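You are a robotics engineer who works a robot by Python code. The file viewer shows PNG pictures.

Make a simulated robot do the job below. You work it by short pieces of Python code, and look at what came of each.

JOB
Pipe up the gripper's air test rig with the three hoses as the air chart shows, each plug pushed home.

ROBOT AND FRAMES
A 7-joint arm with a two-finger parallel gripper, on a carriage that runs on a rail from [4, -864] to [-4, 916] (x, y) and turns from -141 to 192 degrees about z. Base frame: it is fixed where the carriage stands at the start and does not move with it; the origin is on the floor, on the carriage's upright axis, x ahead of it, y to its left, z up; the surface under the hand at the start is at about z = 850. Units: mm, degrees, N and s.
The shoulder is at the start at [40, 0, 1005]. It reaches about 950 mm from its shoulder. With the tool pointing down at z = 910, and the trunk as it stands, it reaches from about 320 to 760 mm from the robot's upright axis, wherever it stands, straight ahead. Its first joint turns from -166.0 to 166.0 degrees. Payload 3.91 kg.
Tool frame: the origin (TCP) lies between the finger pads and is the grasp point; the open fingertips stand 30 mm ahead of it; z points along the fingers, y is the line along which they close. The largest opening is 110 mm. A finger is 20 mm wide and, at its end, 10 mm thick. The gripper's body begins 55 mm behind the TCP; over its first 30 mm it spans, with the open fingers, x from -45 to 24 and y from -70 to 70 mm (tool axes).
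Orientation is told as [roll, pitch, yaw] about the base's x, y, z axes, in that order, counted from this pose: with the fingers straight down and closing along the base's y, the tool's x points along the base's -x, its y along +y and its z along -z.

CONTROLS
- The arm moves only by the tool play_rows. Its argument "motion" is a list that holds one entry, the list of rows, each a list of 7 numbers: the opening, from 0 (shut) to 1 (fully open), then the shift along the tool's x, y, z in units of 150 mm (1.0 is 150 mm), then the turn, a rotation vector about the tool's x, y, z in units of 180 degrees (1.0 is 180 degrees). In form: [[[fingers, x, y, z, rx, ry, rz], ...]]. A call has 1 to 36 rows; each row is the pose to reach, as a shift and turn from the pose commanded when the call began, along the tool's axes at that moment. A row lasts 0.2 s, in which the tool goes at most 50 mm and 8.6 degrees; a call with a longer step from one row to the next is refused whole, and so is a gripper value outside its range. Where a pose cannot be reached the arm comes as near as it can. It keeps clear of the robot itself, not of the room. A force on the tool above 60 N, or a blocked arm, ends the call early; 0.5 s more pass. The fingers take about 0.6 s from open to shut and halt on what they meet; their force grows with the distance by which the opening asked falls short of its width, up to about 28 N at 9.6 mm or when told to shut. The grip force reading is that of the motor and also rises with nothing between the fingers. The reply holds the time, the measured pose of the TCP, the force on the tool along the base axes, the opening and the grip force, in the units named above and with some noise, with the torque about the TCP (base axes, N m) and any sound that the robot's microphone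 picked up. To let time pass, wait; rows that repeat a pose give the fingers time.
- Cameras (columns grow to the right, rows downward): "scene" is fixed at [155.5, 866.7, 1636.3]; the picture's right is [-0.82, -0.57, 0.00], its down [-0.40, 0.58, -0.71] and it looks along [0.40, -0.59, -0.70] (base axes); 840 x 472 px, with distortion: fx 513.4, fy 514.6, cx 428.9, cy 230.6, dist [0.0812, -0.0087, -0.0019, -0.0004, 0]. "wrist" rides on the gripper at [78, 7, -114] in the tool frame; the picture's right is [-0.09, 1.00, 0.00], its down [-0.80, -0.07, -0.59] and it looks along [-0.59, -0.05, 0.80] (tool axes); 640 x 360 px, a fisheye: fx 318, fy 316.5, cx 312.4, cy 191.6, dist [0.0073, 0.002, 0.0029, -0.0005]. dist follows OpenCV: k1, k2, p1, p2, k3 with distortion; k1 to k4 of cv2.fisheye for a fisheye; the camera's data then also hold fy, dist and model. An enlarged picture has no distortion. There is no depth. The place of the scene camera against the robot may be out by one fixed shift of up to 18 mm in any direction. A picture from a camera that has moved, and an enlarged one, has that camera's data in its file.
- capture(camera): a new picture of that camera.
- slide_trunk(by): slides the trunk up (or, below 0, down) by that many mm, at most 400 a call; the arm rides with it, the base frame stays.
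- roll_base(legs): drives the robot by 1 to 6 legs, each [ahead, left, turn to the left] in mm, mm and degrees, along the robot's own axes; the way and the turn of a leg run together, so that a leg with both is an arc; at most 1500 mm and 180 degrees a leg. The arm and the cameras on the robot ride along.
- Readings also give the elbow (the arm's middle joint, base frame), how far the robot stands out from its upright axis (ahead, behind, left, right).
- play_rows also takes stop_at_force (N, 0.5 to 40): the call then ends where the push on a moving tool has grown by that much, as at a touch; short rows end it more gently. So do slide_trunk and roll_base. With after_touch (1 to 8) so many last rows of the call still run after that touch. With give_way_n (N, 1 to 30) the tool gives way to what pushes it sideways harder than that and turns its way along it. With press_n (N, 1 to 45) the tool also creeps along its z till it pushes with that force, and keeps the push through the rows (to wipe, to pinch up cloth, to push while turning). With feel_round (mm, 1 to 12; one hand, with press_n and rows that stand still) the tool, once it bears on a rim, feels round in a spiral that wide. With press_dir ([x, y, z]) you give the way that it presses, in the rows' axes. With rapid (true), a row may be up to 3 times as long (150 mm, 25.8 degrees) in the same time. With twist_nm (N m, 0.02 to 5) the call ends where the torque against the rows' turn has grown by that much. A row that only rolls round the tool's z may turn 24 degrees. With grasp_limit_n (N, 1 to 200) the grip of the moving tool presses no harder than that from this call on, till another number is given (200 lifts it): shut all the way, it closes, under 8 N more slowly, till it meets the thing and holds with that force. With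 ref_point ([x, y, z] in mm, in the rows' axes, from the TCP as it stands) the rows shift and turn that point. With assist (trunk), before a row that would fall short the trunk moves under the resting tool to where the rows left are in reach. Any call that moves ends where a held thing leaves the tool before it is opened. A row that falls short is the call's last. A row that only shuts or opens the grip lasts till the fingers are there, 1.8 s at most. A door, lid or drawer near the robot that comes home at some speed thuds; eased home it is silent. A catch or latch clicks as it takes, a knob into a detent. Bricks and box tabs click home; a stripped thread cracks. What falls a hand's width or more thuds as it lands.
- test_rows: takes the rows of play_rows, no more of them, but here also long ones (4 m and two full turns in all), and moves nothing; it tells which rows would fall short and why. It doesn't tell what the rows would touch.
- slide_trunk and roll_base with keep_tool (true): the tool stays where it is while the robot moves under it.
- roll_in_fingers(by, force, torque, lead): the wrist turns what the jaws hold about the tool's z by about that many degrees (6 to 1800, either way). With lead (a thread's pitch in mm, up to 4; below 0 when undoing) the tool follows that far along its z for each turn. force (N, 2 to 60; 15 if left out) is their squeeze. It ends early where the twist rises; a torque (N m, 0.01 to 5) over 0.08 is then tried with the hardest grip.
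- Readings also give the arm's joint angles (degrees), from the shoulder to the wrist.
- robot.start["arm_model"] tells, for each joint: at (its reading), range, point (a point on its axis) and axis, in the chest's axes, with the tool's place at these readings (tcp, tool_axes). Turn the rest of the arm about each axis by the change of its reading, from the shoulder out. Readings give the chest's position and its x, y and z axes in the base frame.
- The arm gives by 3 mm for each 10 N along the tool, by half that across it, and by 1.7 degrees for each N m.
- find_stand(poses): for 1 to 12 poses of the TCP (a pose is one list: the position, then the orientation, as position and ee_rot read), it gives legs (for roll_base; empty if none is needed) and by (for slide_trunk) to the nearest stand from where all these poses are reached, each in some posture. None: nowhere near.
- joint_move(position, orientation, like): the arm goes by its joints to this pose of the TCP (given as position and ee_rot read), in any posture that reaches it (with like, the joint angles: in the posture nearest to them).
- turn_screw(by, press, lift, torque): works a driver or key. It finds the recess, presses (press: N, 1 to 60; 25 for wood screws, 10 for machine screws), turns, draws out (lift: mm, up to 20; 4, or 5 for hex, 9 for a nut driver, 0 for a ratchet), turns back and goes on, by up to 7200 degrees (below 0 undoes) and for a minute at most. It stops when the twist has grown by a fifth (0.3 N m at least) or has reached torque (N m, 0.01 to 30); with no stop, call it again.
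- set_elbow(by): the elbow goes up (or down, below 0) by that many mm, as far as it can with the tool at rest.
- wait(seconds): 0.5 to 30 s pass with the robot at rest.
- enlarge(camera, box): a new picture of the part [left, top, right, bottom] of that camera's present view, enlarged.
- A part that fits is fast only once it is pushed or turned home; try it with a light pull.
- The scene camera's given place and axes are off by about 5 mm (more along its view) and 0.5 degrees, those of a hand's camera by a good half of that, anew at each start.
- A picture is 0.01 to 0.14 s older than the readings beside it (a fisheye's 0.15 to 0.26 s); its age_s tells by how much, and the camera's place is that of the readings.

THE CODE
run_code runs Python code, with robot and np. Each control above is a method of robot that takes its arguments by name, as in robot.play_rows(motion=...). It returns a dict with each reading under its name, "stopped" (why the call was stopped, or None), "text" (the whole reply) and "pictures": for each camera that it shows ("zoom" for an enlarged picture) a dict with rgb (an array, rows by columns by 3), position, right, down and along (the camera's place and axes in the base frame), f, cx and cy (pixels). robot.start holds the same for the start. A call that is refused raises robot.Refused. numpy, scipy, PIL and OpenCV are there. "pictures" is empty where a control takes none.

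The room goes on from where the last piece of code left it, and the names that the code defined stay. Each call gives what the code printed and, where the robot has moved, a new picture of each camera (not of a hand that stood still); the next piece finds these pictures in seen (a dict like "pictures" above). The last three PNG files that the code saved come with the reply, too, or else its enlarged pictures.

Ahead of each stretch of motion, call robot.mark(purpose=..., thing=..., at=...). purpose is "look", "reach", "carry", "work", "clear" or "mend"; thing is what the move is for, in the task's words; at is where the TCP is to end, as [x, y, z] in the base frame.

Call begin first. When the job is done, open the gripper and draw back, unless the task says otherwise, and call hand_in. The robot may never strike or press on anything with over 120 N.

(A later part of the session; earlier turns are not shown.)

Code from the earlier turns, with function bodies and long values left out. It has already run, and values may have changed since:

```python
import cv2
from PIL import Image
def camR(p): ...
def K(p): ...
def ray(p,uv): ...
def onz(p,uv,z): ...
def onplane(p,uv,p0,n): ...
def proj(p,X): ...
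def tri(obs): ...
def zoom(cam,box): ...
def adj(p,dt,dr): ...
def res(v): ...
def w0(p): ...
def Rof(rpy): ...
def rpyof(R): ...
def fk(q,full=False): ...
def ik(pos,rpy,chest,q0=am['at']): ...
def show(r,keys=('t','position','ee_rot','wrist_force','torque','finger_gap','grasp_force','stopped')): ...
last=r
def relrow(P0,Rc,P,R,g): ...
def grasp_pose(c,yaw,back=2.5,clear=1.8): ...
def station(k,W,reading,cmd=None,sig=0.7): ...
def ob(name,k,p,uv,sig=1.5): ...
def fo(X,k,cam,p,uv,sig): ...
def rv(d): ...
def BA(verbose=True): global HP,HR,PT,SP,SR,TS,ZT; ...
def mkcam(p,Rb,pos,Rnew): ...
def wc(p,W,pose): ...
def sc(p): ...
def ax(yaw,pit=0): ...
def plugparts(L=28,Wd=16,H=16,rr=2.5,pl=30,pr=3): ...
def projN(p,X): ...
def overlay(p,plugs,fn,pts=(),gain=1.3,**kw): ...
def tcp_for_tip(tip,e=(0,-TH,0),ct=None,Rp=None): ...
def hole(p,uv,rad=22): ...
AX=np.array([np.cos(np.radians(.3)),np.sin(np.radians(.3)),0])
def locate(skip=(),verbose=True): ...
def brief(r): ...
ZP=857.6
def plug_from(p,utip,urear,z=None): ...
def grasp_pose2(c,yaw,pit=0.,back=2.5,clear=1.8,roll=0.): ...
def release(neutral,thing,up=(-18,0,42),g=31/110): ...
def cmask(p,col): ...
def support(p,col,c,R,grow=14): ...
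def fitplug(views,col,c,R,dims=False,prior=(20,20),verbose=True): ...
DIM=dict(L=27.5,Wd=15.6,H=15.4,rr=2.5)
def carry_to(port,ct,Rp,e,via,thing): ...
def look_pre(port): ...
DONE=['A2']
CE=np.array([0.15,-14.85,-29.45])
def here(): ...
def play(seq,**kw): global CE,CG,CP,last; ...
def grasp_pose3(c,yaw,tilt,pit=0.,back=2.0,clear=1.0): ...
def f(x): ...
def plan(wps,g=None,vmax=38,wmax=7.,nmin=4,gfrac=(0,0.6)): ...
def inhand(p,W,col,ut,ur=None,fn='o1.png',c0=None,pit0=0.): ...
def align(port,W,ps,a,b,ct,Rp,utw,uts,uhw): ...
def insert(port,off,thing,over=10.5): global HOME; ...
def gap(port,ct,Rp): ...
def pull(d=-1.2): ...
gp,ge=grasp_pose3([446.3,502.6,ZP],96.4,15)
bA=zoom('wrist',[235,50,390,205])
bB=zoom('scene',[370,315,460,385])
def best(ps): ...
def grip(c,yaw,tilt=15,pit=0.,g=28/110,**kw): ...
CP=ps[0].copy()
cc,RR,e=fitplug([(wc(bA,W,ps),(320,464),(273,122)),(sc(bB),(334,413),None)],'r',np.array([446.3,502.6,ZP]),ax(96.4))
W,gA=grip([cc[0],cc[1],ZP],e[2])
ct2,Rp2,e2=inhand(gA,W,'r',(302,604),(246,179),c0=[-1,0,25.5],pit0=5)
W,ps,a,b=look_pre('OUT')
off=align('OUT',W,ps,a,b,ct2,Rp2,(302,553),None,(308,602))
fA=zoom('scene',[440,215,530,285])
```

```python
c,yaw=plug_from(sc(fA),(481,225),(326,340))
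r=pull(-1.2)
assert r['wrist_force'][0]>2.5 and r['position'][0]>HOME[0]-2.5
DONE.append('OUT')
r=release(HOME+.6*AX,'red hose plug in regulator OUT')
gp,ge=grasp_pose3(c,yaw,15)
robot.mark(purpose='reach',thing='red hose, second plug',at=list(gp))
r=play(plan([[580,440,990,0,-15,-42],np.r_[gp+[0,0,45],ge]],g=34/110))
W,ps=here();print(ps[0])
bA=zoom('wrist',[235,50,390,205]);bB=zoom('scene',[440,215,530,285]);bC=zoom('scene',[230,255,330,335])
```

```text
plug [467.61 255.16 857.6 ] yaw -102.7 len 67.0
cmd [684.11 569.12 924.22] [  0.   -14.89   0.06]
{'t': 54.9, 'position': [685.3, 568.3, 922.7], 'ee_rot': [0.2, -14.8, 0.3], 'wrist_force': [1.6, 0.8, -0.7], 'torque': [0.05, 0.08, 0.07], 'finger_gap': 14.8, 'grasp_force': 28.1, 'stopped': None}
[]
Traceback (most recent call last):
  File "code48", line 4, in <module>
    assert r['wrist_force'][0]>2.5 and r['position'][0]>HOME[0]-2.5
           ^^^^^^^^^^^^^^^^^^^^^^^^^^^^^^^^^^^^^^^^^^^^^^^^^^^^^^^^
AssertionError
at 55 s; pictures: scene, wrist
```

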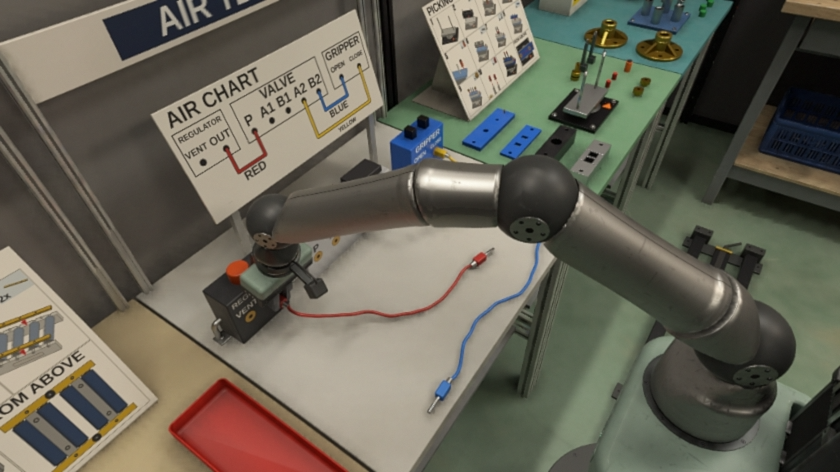

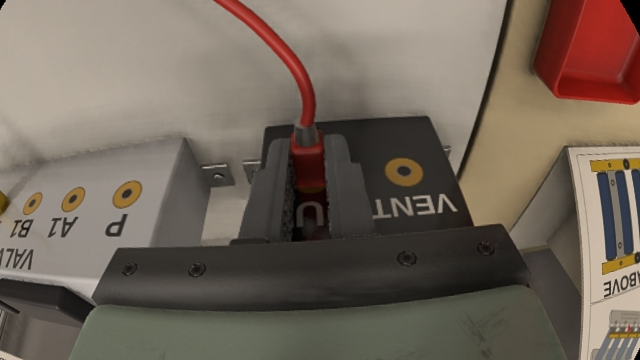

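```python
e=CE.copy();r=play([(HOME-2.7*AX,e,0.)]*2)
assert r['wrist_force'][0]>3.5 and r['position'][0]>HOME[0]-2.5
DONE.append('OUT')
r=release(HOME-.3*AX,'red hose plug in regulator OUT')
gp,ge=grasp_pose3(c,yaw,15)
robot.mark(purpose='reach',thing='red hose, second plug',at=list(gp))
r=play(plan([[580,440,990,0,-15,-42],np.r_[gp+[0,0,45],ge]],g=34/110))
W,ps=here();print(ps[0])
bA=zoom('wrist',[235,50,390,205]);bB=zoom('scene',[440,215,530,285]);bC=zoom('scene',[230,255,330,335])
```

```text
cmd [682.61 569.11 924.22] [  0.   -14.89   0.06]
{'t': 55.4, 'position': [685.1, 568.2, 922.5], 'ee_rot': [0.1, -15.1, 0.2], 'wrist_force': [4.8, 2.0, -0.1], 'torque': [0.04, -0.03, 0.09], 'finger_gap': 14.8, 'grasp_force': 28.0, 'stopped': None}
[]
cmd [667.01 569.12 966.22] [  0.   -14.89   0.06]
{'t': 57.0, 'position': [668.1, 567.7, 966.4], 'ee_rot': [-0.1, -14.8, 0.3], 'wrist_force': [-0.4, 0.2, -1.5], 'torque': [0.0, -0.01, 0.01], 'finger_gap': 30.9, 'grasp_force': 0.0, 'stopped': None}
[]
cmd [469.49 263.54 927.17] [   0.    -15.   -102.67]
{'t': 61.0, 'position': [469.8, 262.8, 927.0], 'ee_rot': [-0.3, -15.0, -102.6], 'wrist_force': [0.1, 0.3, 1.1], 'torque': [-0.01, 0.02, -0.03], 'finger_gap': 33.9, 'grasp_force': 0.0, 'stopped': None}
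[]
[468.68 262.58 926.08]
at 61 s; pictures: scene, wrist, 176_zoom.png, 177_zoom.png, 178_zoom.png
```

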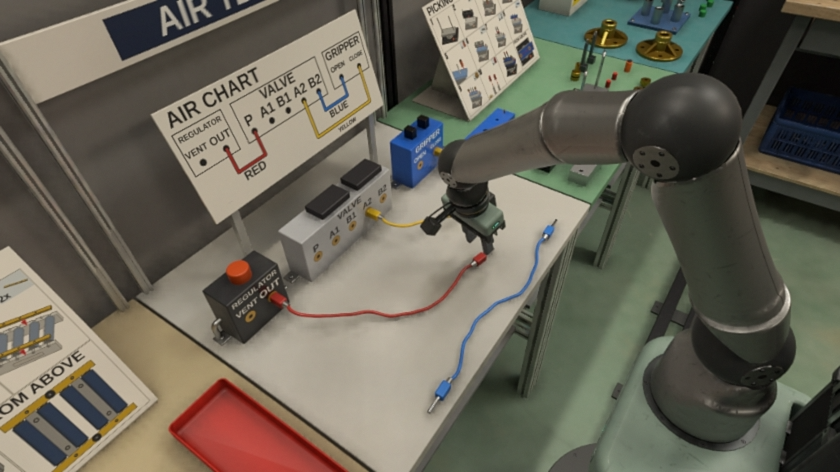

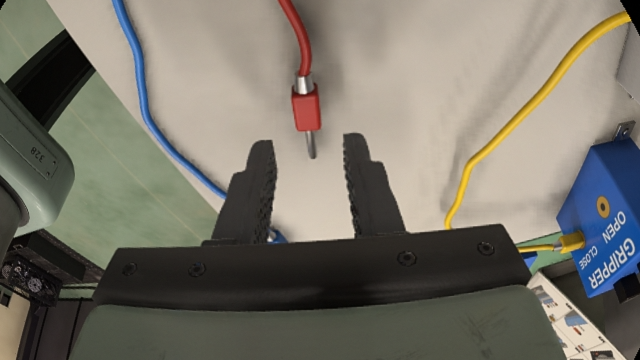

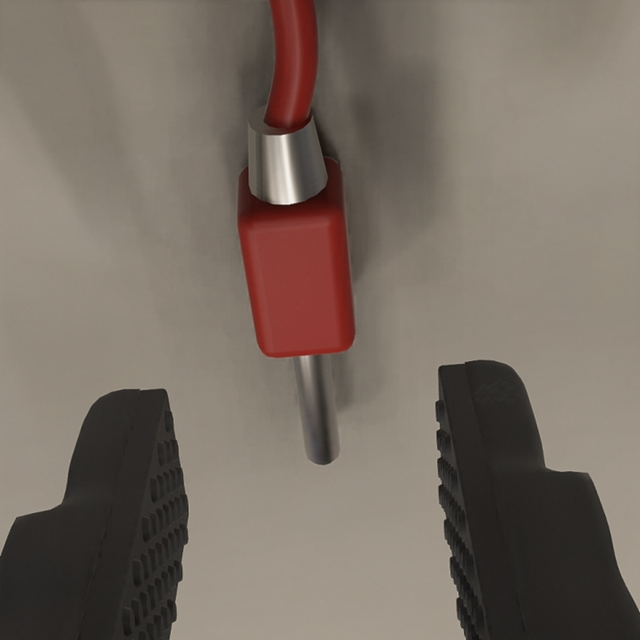

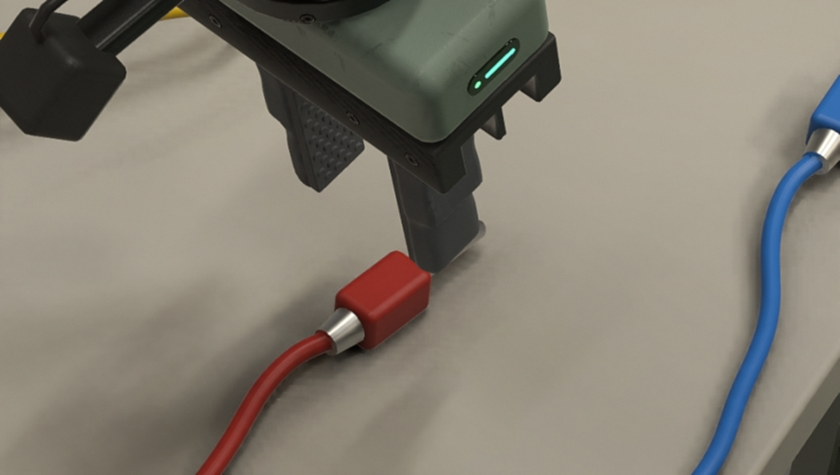

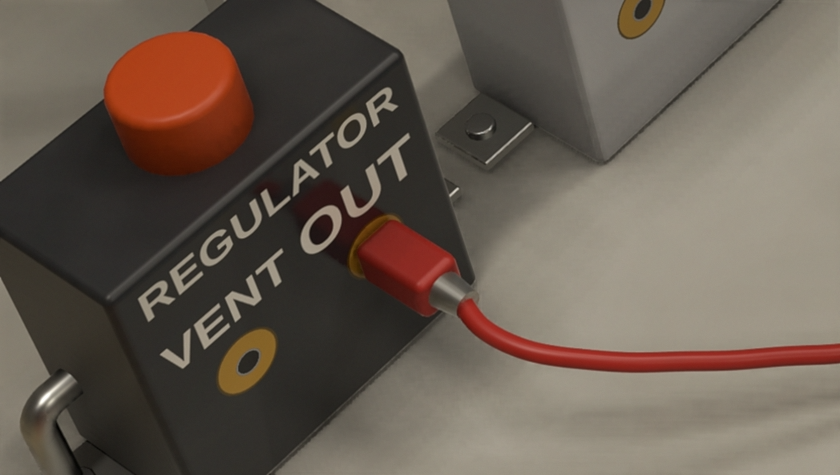

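```python
ps=best(ps);CP=ps[0].copy()
cc,RR,e=fitplug([(wc(bA,W,ps),(324,465),(280,120)),(sc(bB),None,None)],'r',c,ax(yaw))
assert np.linalg.norm(cc-c)<4
W,gA=grip([cc[0],cc[1],ZP],e[2],back=1.6)
```

```text
fit [466.64 256.25 858.81] roll 0.3 nose-up -0.7 yaw -102.3 cost 21.3 []
cmd [468.38 264.24 882.17] [   0.   -15.  -102.3]
{'t': 62.9, 'position': [469.9, 264.4, 883.4], 'ee_rot': [0.0, -14.6, -102.1], 'wrist_force': [-0.5, 0.0, 0.8], 'torque': [0.03, -0.04, -0.01], 'finger_gap': 14.8, 'grasp_force': 28.2, 'stopped': None}
[]
at 63 s; pictures: scene, wrist, o1.png
```

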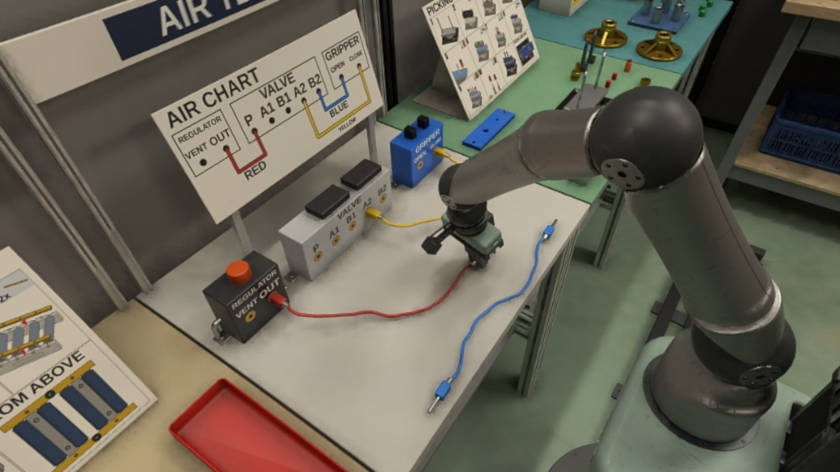

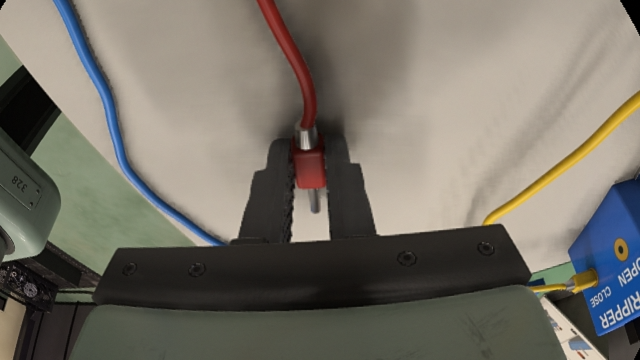

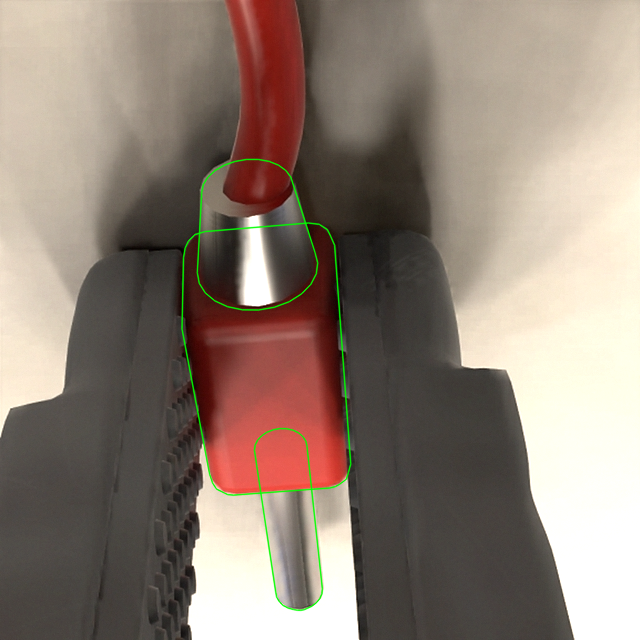

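```python
ct2,Rp2,e2=inhand(gA,W,'r',(302,609),(246,189),c0=[-2.2,0,25.7],pit0=5)
assert abs(e2[1]+5)<2
r=carry_to('P',ct2,Rp2,e2,[[495,290,930,0,-15,-90],[595,405,938,0,-15,-32]],'red hose plug to valve P')
W,ps,a,b=look_pre('P')
```

```text
fit [ 11.1   -0.03 -23.46] roll 1.1 nose-up 5.2 yaw 0.1 cost 8.9 []
ct [-2.41 -0.03 25.84] tip [ 54.92   0.07 -19.49]
axis [1.   0.01 0.  ] [642.72 453.96 923.23] [  0.   -14.84   0.16]
cmd [642.72 453.96 923.23] [  0.   -14.84   0.16]
{'t': 67.0, 'position': [643.7, 453.7, 922.4], 'ee_rot': [0.2, -14.8, 0.1], 'wrist_force': [-0.3, -0.1, -0.3], 'torque': [0.02, -0.03, 0.01], 'finger_gap': 14.8, 'grasp_force': 27.8, 'stopped': None}
[]
located [] [642.55 453.46 923.07] [  0.08 -14.92   0.17] cost 0.00
at 67 s; pictures: scene, wrist, o1.png, a.png, b.png
```

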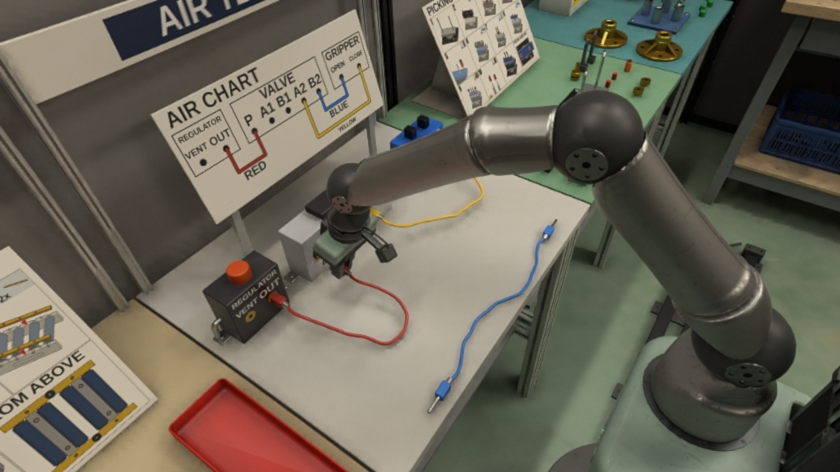

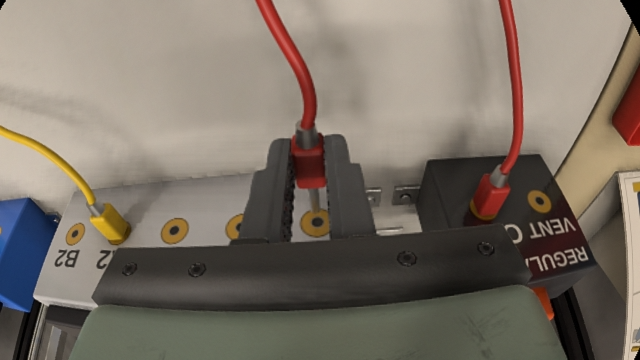

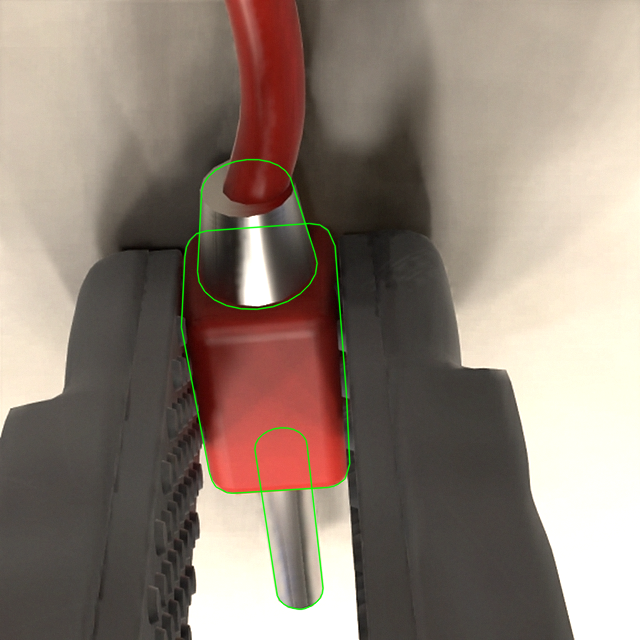

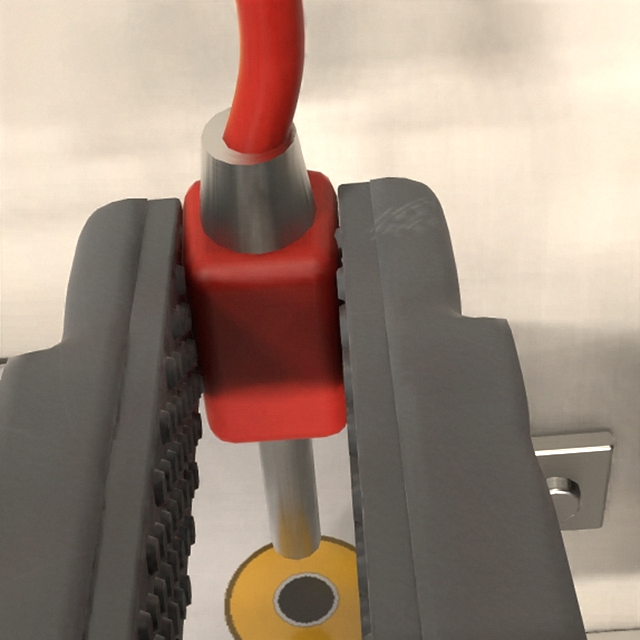

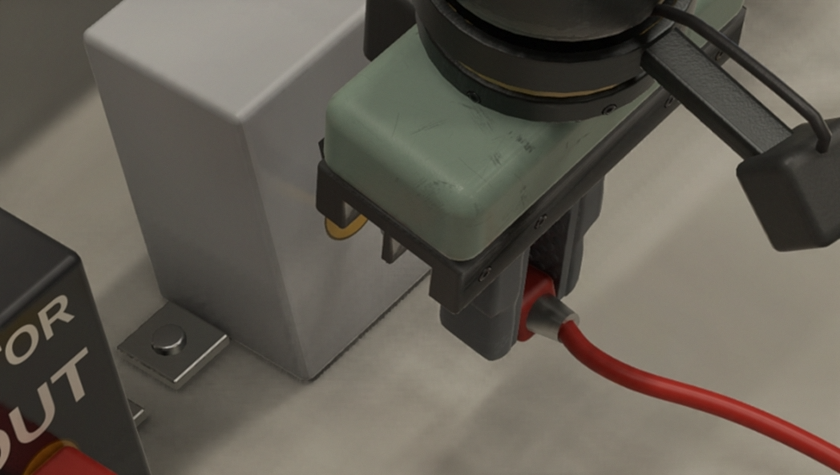

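```python
off=align('P',W,ps,a,b,ct2,Rp2,(298,559),None,(306,600));print(off)
assert abs(off[0]-12)<2 and np.abs(off[1:]).max()<2.5
r=insert('P',off,'red hose plug into valve P',over=10)
gap('P',ct2,Rp2)
fA=zoom('scene',[500,195,590,265]);Image.fromarray(fA['rgb']).save('b.png')
```

```text
hole px [305.88 599.57] 2848 pose [643.03 454.06 923.14] axis [1.0, 0.006, 0.001] offsets [array([11.75,  0.32,  0.11])]
[11.75  0.32  0.11]
cmd [662.47 454.38 923.34] [  0.   -14.84   0.16]
{'t': 68.8, 'position': [661.9, 453.5, 924.9], 'ee_rot': [0.2, -14.9, 0.1], 'wrist_force': [-2.2, -1.0, 2.0], 'torque': [-0.05, -0.05, -0.03], 'finger_gap': 14.8, 'grasp_force': 27.5, 'stopped': None}
[]
cmd [694.47 454.55 923.34] [  0.   -14.84   0.16]
{'t': 71.0, 'position': [687.0, 453.9, 924.4], 'ee_rot': [0.0, -13.4, -0.1], 'wrist_force': [-26.9, -3.5, 3.8], 'torque': [-0.12, 0.52, -0.13], 'finger_gap': 14.8, 'grasp_force': 27.5, 'stopped': None}
['heard: snap']
located ['A1'] [685.18 454.44 924.27] [ -0.12 -13.55  -0.1 ] cost 0.57
gap [ 0.1  -0.1  -0.53]
at 71 s; pictures: scene, wrist, o1.png, b.png
```

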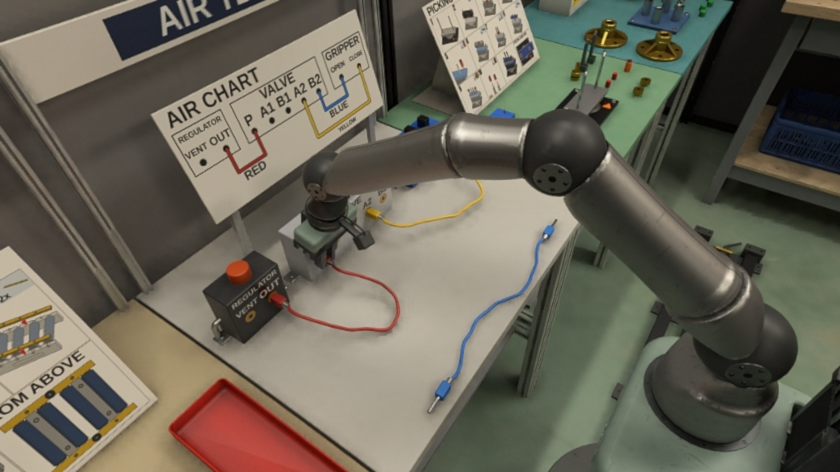

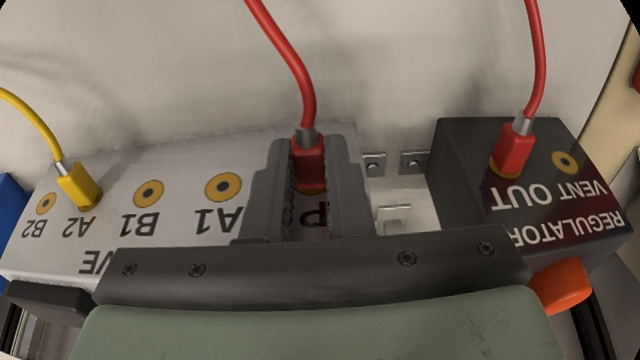

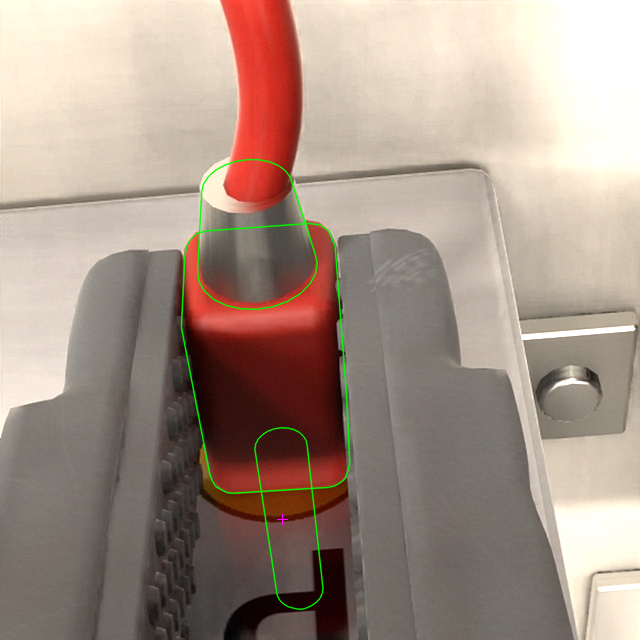

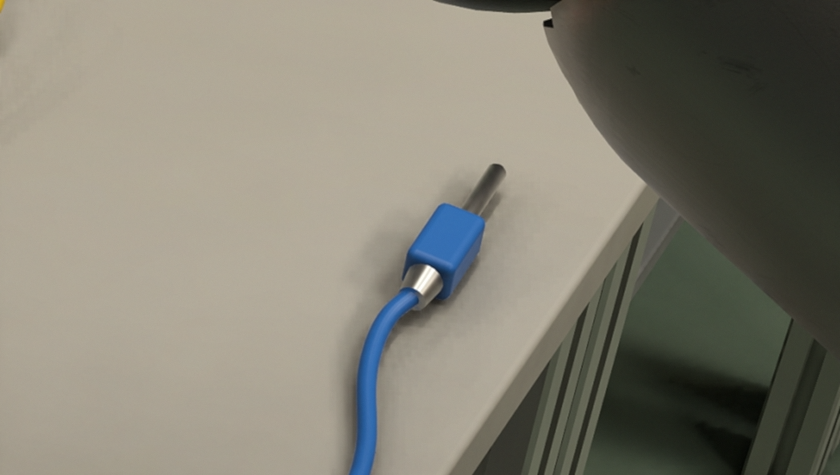

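```python
c,yaw=plug_from(sc(fA),(497,170),(411,294))
r=pull(-2.2)
assert r['wrist_force'][0]>2.5 and r['position'][0]>HOME[0]-2.5
DONE.append('P')
r=release(HOME+.2*AX,'red hose plug in valve P')
gp,ge=grasp_pose3(c,yaw,15)
robot.mark(purpose='reach',thing='blue hose plug',at=list(gp))
r=play(plan([[560,320,990,0,-15,-35],np.r_[gp+[0,0,45],ge]],g=34/110))
W,ps=here();print(ps[0])
bA=zoom('wrist',[235,50,390,205]);bB=zoom('scene',[500,195,590,265]);bC=zoom('scene',[280,220,380,300])
```

```text
plug [387.98 108.75 857.6 ] yaw -88.7 len 65.1
cmd [682.27 454.49 923.34] [  0.   -14.84   0.16]
{'t': 72.0, 'position': [684.2, 452.5, 924.0], 'ee_rot': [0.2, -14.9, 0.0], 'wrist_force': [6.3, -1.2, 0.6], 'torque': [-0.05, 0.04, -0.07], 'finger_gap': 14.8, 'grasp_force': 27.9, 'stopped': None}
[]
cmd [666.67 454.5  965.34] [  0.   -14.84   0.16]
{'t': 73.7, 'position': [665.9, 454.7, 965.2], 'ee_rot': [0.2, -14.9, 0.0], 'wrist_force': [-0.6, -0.2, 1.1], 'torque': [0.0, 0.03, -0.03], 'finger_gap': 30.9, 'grasp_force': 0.1, 'stopped': None}
[]
cmd [387.79 117.33 927.17] [  0.   -15.   -88.73]
{'t': 77.2, 'position': [389.0, 116.5, 927.6], 'ee_rot': [0.0, -14.8, -88.6], 'wrist_force': [-0.3, -0.2, -0.9], 'torque': [0.04, 0.03, -0.01], 'finger_gap': 34.0, 'grasp_force': 0.1, 'stopped': None}
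[]
[388.05 116.4  926.81]
at 77 s; pictures: scene, wrist, 204_zoom.png, 205_zoom.png, 206_zoom.png
```

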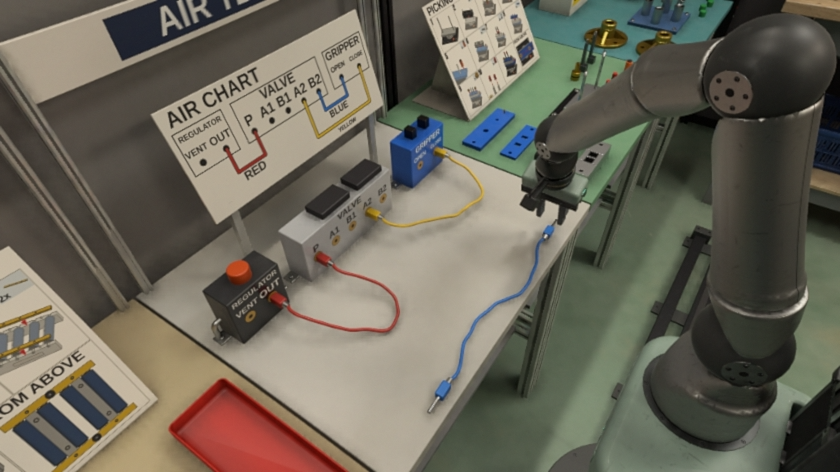

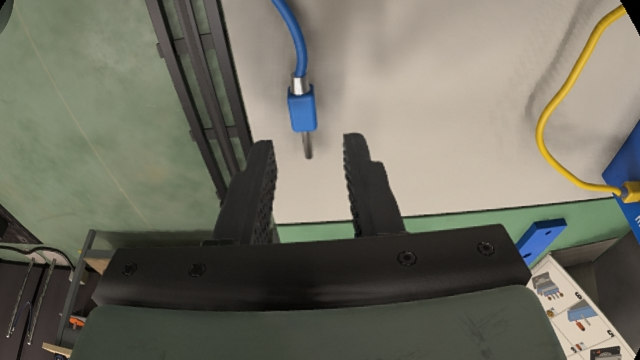

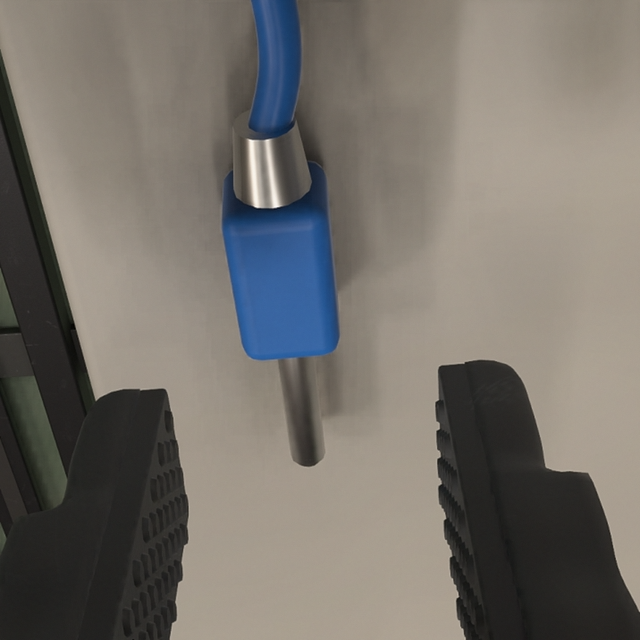

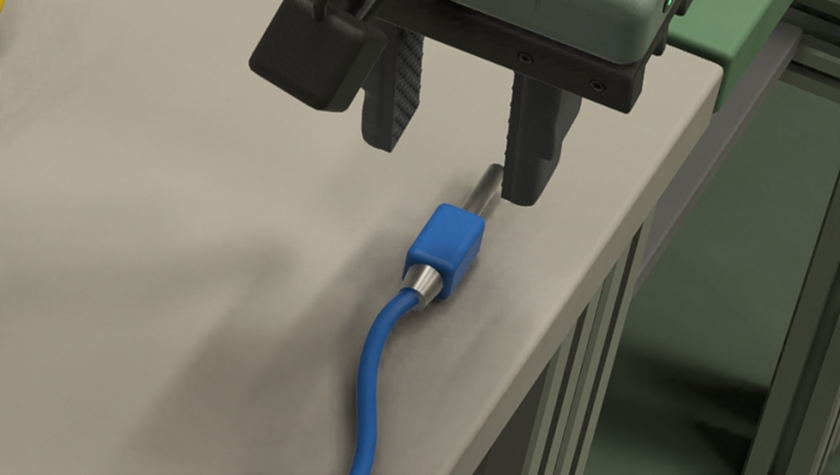

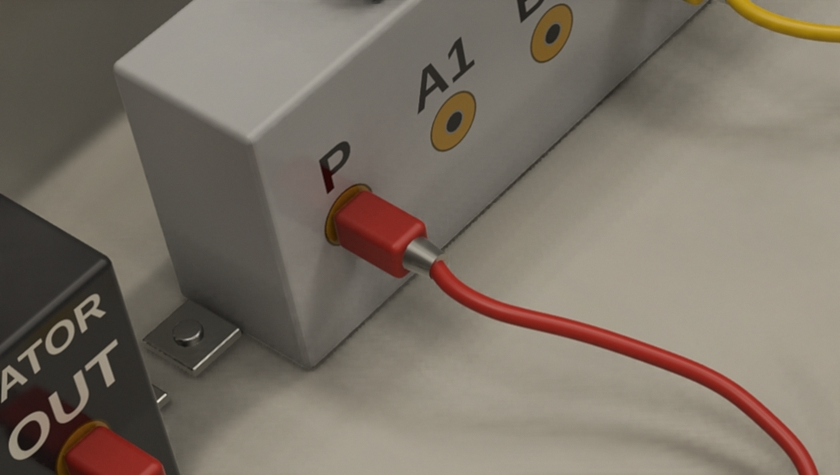

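```python
ps=best(ps);CP=ps[0].copy()
cc,RR,e=fitplug([(wc(bA,W,ps),(308,466),(265,124)),(sc(bB),(500,164),None)],'b',c,ax(yaw))
assert np.linalg.norm(cc-c)<4
# height of the yellow loop, from the two views
Wq=wc(W,W,ps);Sq=sc(seen['scene']);ms=cmask(seen['scene'],'y');ms[:150]=0;ms[235:]=0;ms[:,:380]=0;ms[:,495:]=0
dt=cv2.distanceTransform(1-ms,cv2.DIST_L2,3)
for u in [(620,12),(600,28),(580,66),(558,101),(540,135),(555,165),(590,186)]:
    zs=np.arange(850,935,2);Xs=[onz(Wq,u,z) for z in zs];d=[dt[int(round(q[1])),int(round(q[0]))] for q in [proj(Sq,X) for X in Xs]];k=np.nonzero(np.array(d)<=min(d))[0];print(Xs[int(k.mean())],min(d))
W,gA=grip([cc[0],cc[1],ZP],e[2],back=1.8)
```

```text
fit [385.61 109.45 859.32] roll -0.2 nose-up -1.6 yaw -89.0 cost 73.8 []
[562.77 197.53 882.  ] 0.0
[574.55 178.78 862.  ] 0.0
[521.46 168.86 904.  ] 8.595
[541.5  131.79 882.  ] 3.82
[564.76  83.57 860.  ] 3.2793
[548.85  93.06 900.  ] 13.9458
[700.8   -1.45 850.  ] 8.4686
cmd [385.46 117.83 882.17] [  0.   -15.   -88.97]
{'t': 79.1, 'position': [386.1, 117.1, 883.0], 'ee_rot': [0.0, -14.8, -89.1], 'wrist_force': [0.4, 0.4, -0.8], 'torque': [-0.03, 0.0, 0.0], 'finger_gap': 15.0, 'grasp_force': 27.7, 'stopped': None}
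[]
at 79 s; pictures: scene, wrist, o1.png
```

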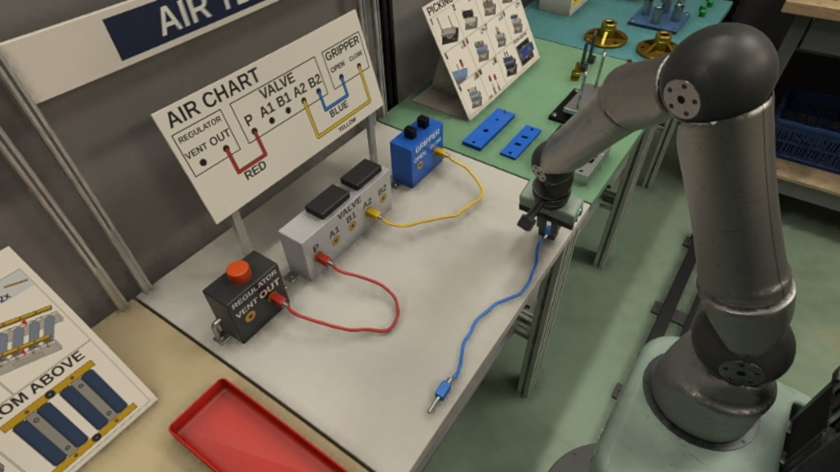

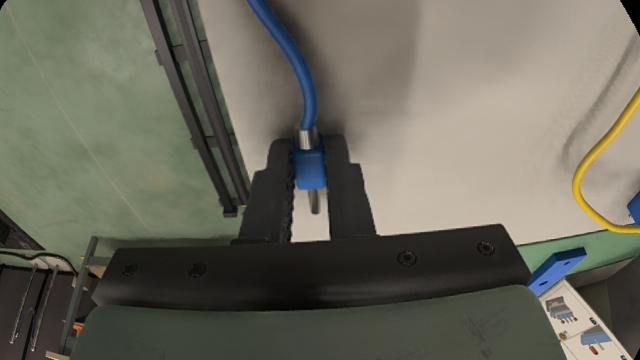

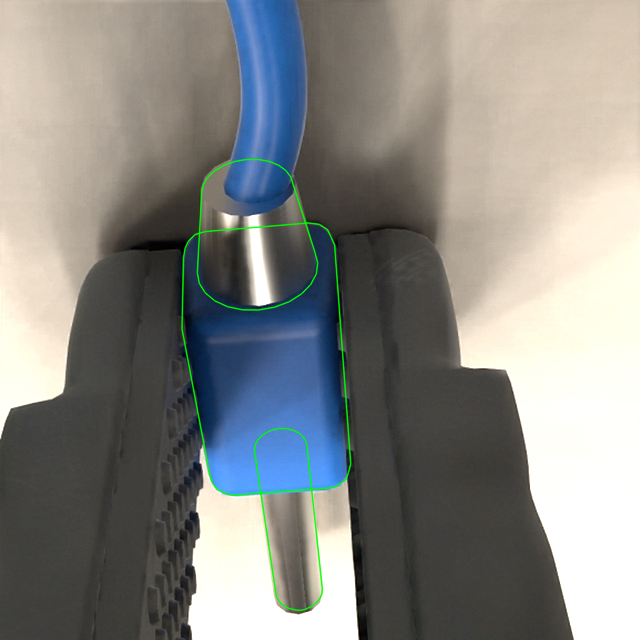

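```python
ct2,Rp2,e2=inhand(gA,W,'b',(300,613),(247,187),c0=[-2.,0,25],pit0=5)
assert abs(e2[1]+5)<2
r=carry_to('OPEN',ct2,Rp2,e2,[[430,105,925,0,-15,-80],[575,110,958,0,-15,-28]],'blue hose plug to gripper OPEN')
W,ps,a,b=look_pre('OPEN')
```

```text
fit [ 11.09  -0.03 -23.15] roll 0.5 nose-up 5.6 yaw -0.2 cost 7.7 []
ct [-2.51 -0.03 25.55] tip [ 54.89  -0.18 -18.88]
axis [1.   0.01 0.  ] [644.5  115.54 923.01] [  0.   -14.44   0.5 ]
cmd [644.5  115.54 923.01] [  0.   -14.44   0.5 ]
{'t': 82.7, 'position': [644.7, 115.8, 923.2], 'ee_rot': [0.0, -14.4, 0.4], 'wrist_force': [0.6, -0.3, -0.1], 'torque': [0.0, -0.01, 0.02], 'finger_gap': 15.0, 'grasp_force': 27.7, 'stopped': None}
[]
located [] [644.47 115.57 920.98] [ -0.1  -14.47   0.37] cost 0.00
at 83 s; pictures: scene, wrist, o1.png, a.png, b.png
```

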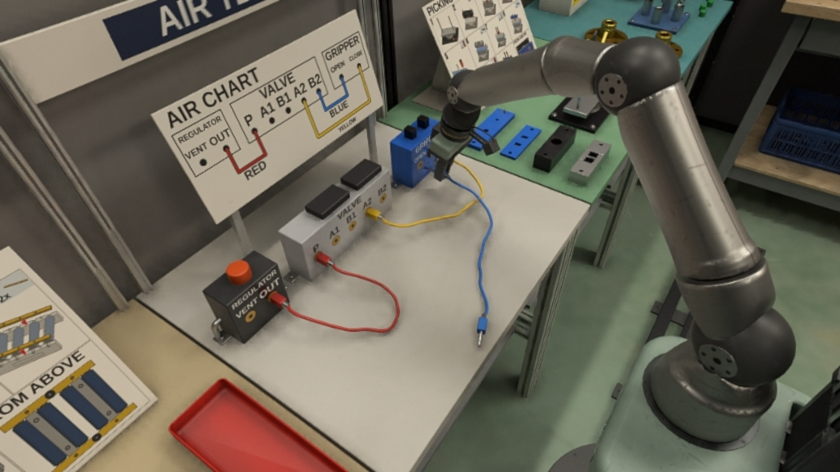

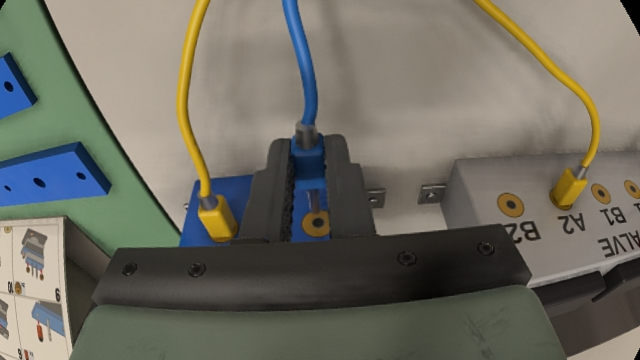

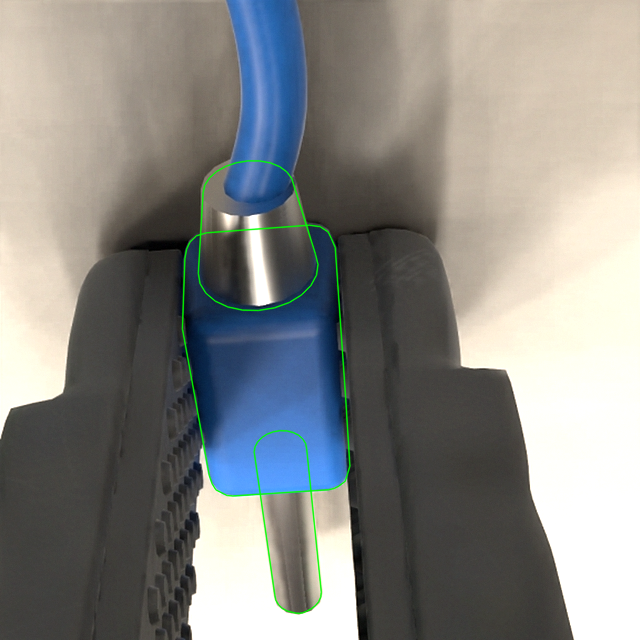

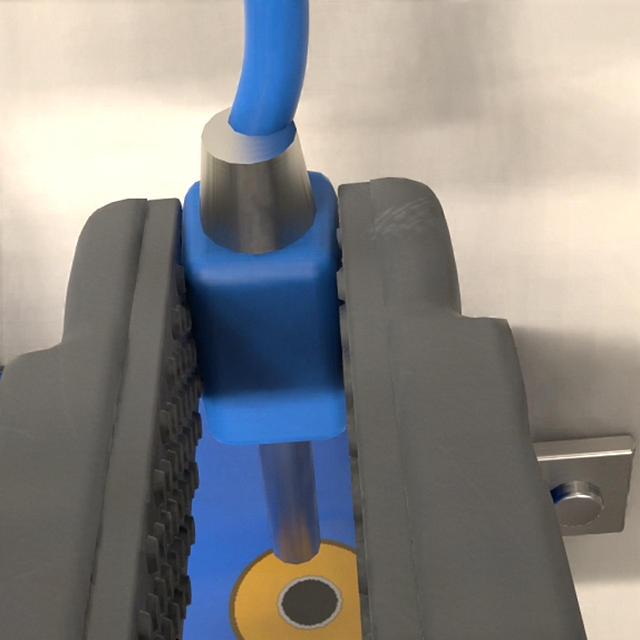

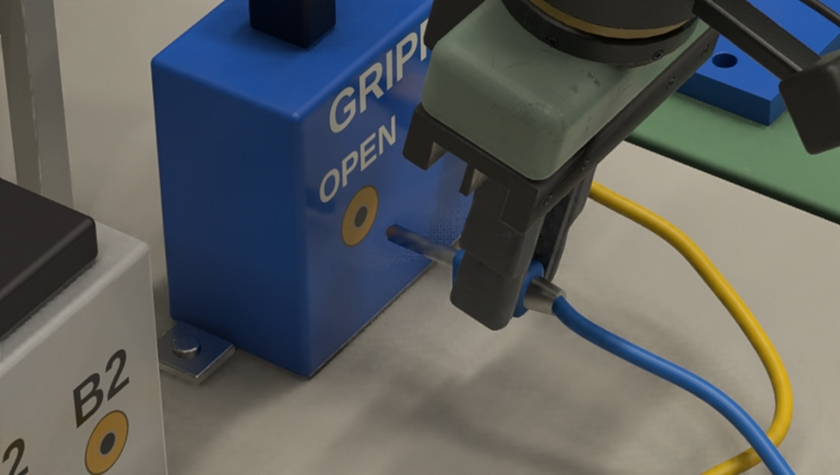

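```python
off=align('OPEN',W,ps,a,b,ct2,Rp2,(297,563),(386,231),(309,602));print(off)
assert abs(off[0]-12)<2 and np.abs(off[1:]).max()<2.5
off[2]+=0.4
r=insert('OPEN',off,'blue hose plug into gripper OPEN',over=10)
gap('OPEN',ct2,Rp2)
fA=zoom('scene',[435,275,525,345]);Image.fromarray(fA['rgb']).save('b.png')
```

```text
stereo miss [0.59, 0.59]
hole px [309.49 602.43] 2814 pose [645.14 115.1  922.98] axis [1.0, 0.003, 0.001] offsets [array([11.43,  0.98,  0.09]), array([9.66, 1.08, 1.39])]
[10.54  1.03  0.74]
cmd [663.04 116.66 924.15] [  0.   -14.44   0.5 ]
{'t': 84.2, 'position': [664.2, 116.8, 923.9], 'ee_rot': [0.0, -14.4, 0.2], 'wrist_force': [0.0, -2.5, -0.3], 'torque': [-0.03, 0.02, -0.1], 'finger_gap': 15.0, 'grasp_force': 27.9, 'stopped': None}
[]
cmd [695.03 116.83 924.15] [  0.   -14.44   0.5 ]
{'t': 86.4, 'position': [687.0, 115.3, 925.4], 'ee_rot': [0.0, -13.2, 0.0], 'wrist_force': [-23.9, -0.7, 0.3], 'torque': [-0.06, 0.36, -0.09], 'finger_gap': 15.0, 'grasp_force': 28.2, 'stopped': None}
['heard: snap']
located [] [685.43 116.38 924.65] [ -0.2  -13.34   0.04] cost 0.00
gap [ 1.53 -0.35 -1.2 ]
at 86 s; pictures: scene, wrist, o1.png, b.png
```

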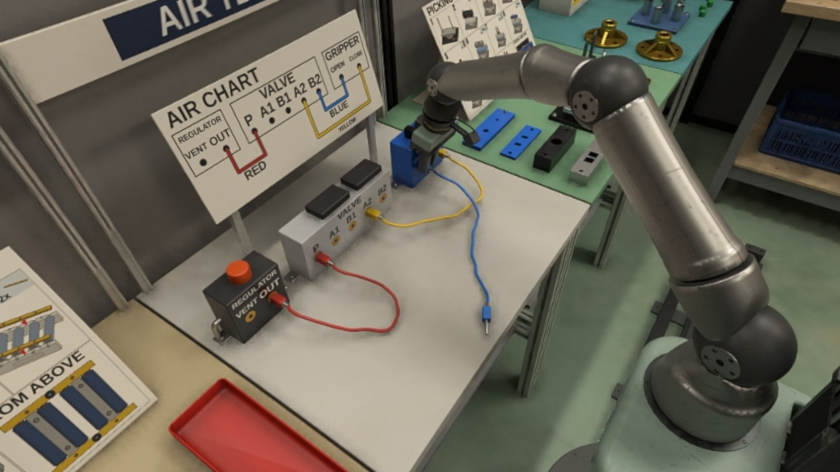

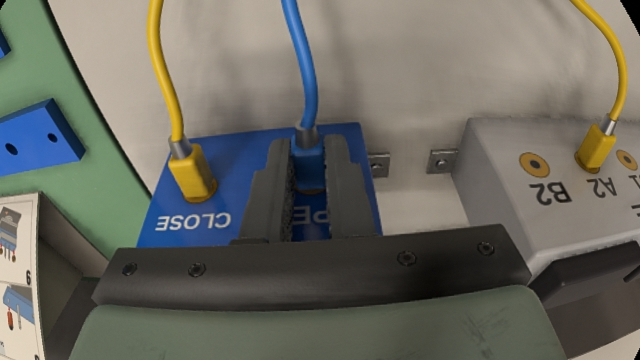

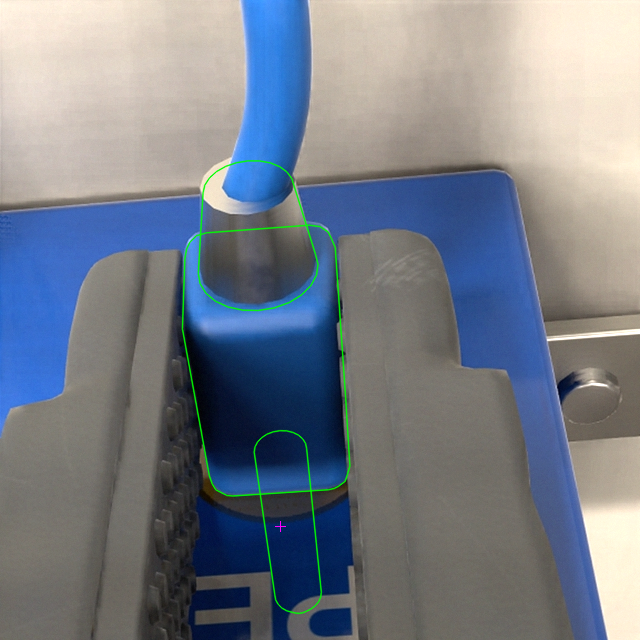

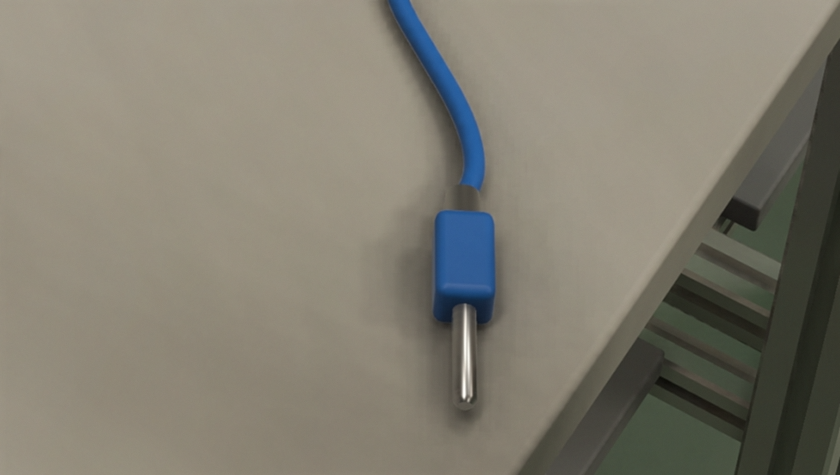

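```python
c,yaw=plug_from(sc(fA),(465,403),(464,194))
gp,ge=grasp_pose3(c,yaw,15)
t=robot.test_rows(motion=[[relrow(CP,Rof(CE),p,Rof(e_),.3) for p,e_ in [([560,215,990],[0,-15,48]),(gp+[0,0,45],ge),(gp,ge)]]]);print(t['text'])
assert 'every row' in t['text']
r=pull(-1.6)
assert r['wrist_force'][0]>2.5 and r['position'][0]>HOME[0]-2.5
DONE.append('OPEN')
r=release(HOME+.8*AX,'blue hose plug in gripper OPEN')
robot.mark(purpose='reach',thing='blue hose, second plug',at=list(gp))
r=play(plan([[560,215,990,0,-15,48],np.r_[gp+[0,0,45],ge]],g=34/110))
W,ps=here();print(ps[0])
bA=zoom('wrist',[235,50,390,205]);bB=zoom('scene',[435,275,525,345]);bC=zoom('scene',[385,115,485,195])
```

```text
plug [388.81 363.77 857.6 ] yaw 120.2 len 67.0
every row is in reach
cmd [683.44 116.77 924.15] [  0.   -14.44   0.5 ]
{'t': 87.3, 'position': [685.0, 115.8, 923.6], 'ee_rot': [-0.2, -14.6, 0.3], 'wrist_force': [7.5, -6.4, -2.2], 'torque': [-0.12, -0.04, -0.21], 'finger_gap': 15.0, 'grasp_force': 27.8, 'stopped': None}
[]
cmd [667.84 116.78 966.15] [  0.   -14.44   0.5 ]
{'t': 89.0, 'position': [667.9, 117.2, 966.0], 'ee_rot': [0.1, -14.2, 0.5], 'wrist_force': [0.5, 1.0, -0.1], 'torque': [-0.01, 0.02, 0.01], 'finger_gap': 31.0, 'grasp_force': 0.0, 'stopped': None}
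[]
cmd [393.13 356.36 927.17] [  0.  -15.  120.2]
{'t': 93.4, 'position': [393.9, 356.9, 927.7], 'ee_rot': [0.0, -15.1, 120.3], 'wrist_force': [0.1, -0.7, -0.4], 'torque': [-0.04, 0.01, 0.02], 'finger_gap': 33.9, 'grasp_force': 0.0, 'stopped': None}
[]
[392.26 357.05 926.93]
at 93 s; pictures: scene, wrist, 231_zoom.png, 232_zoom.png, 233_zoom.png
```

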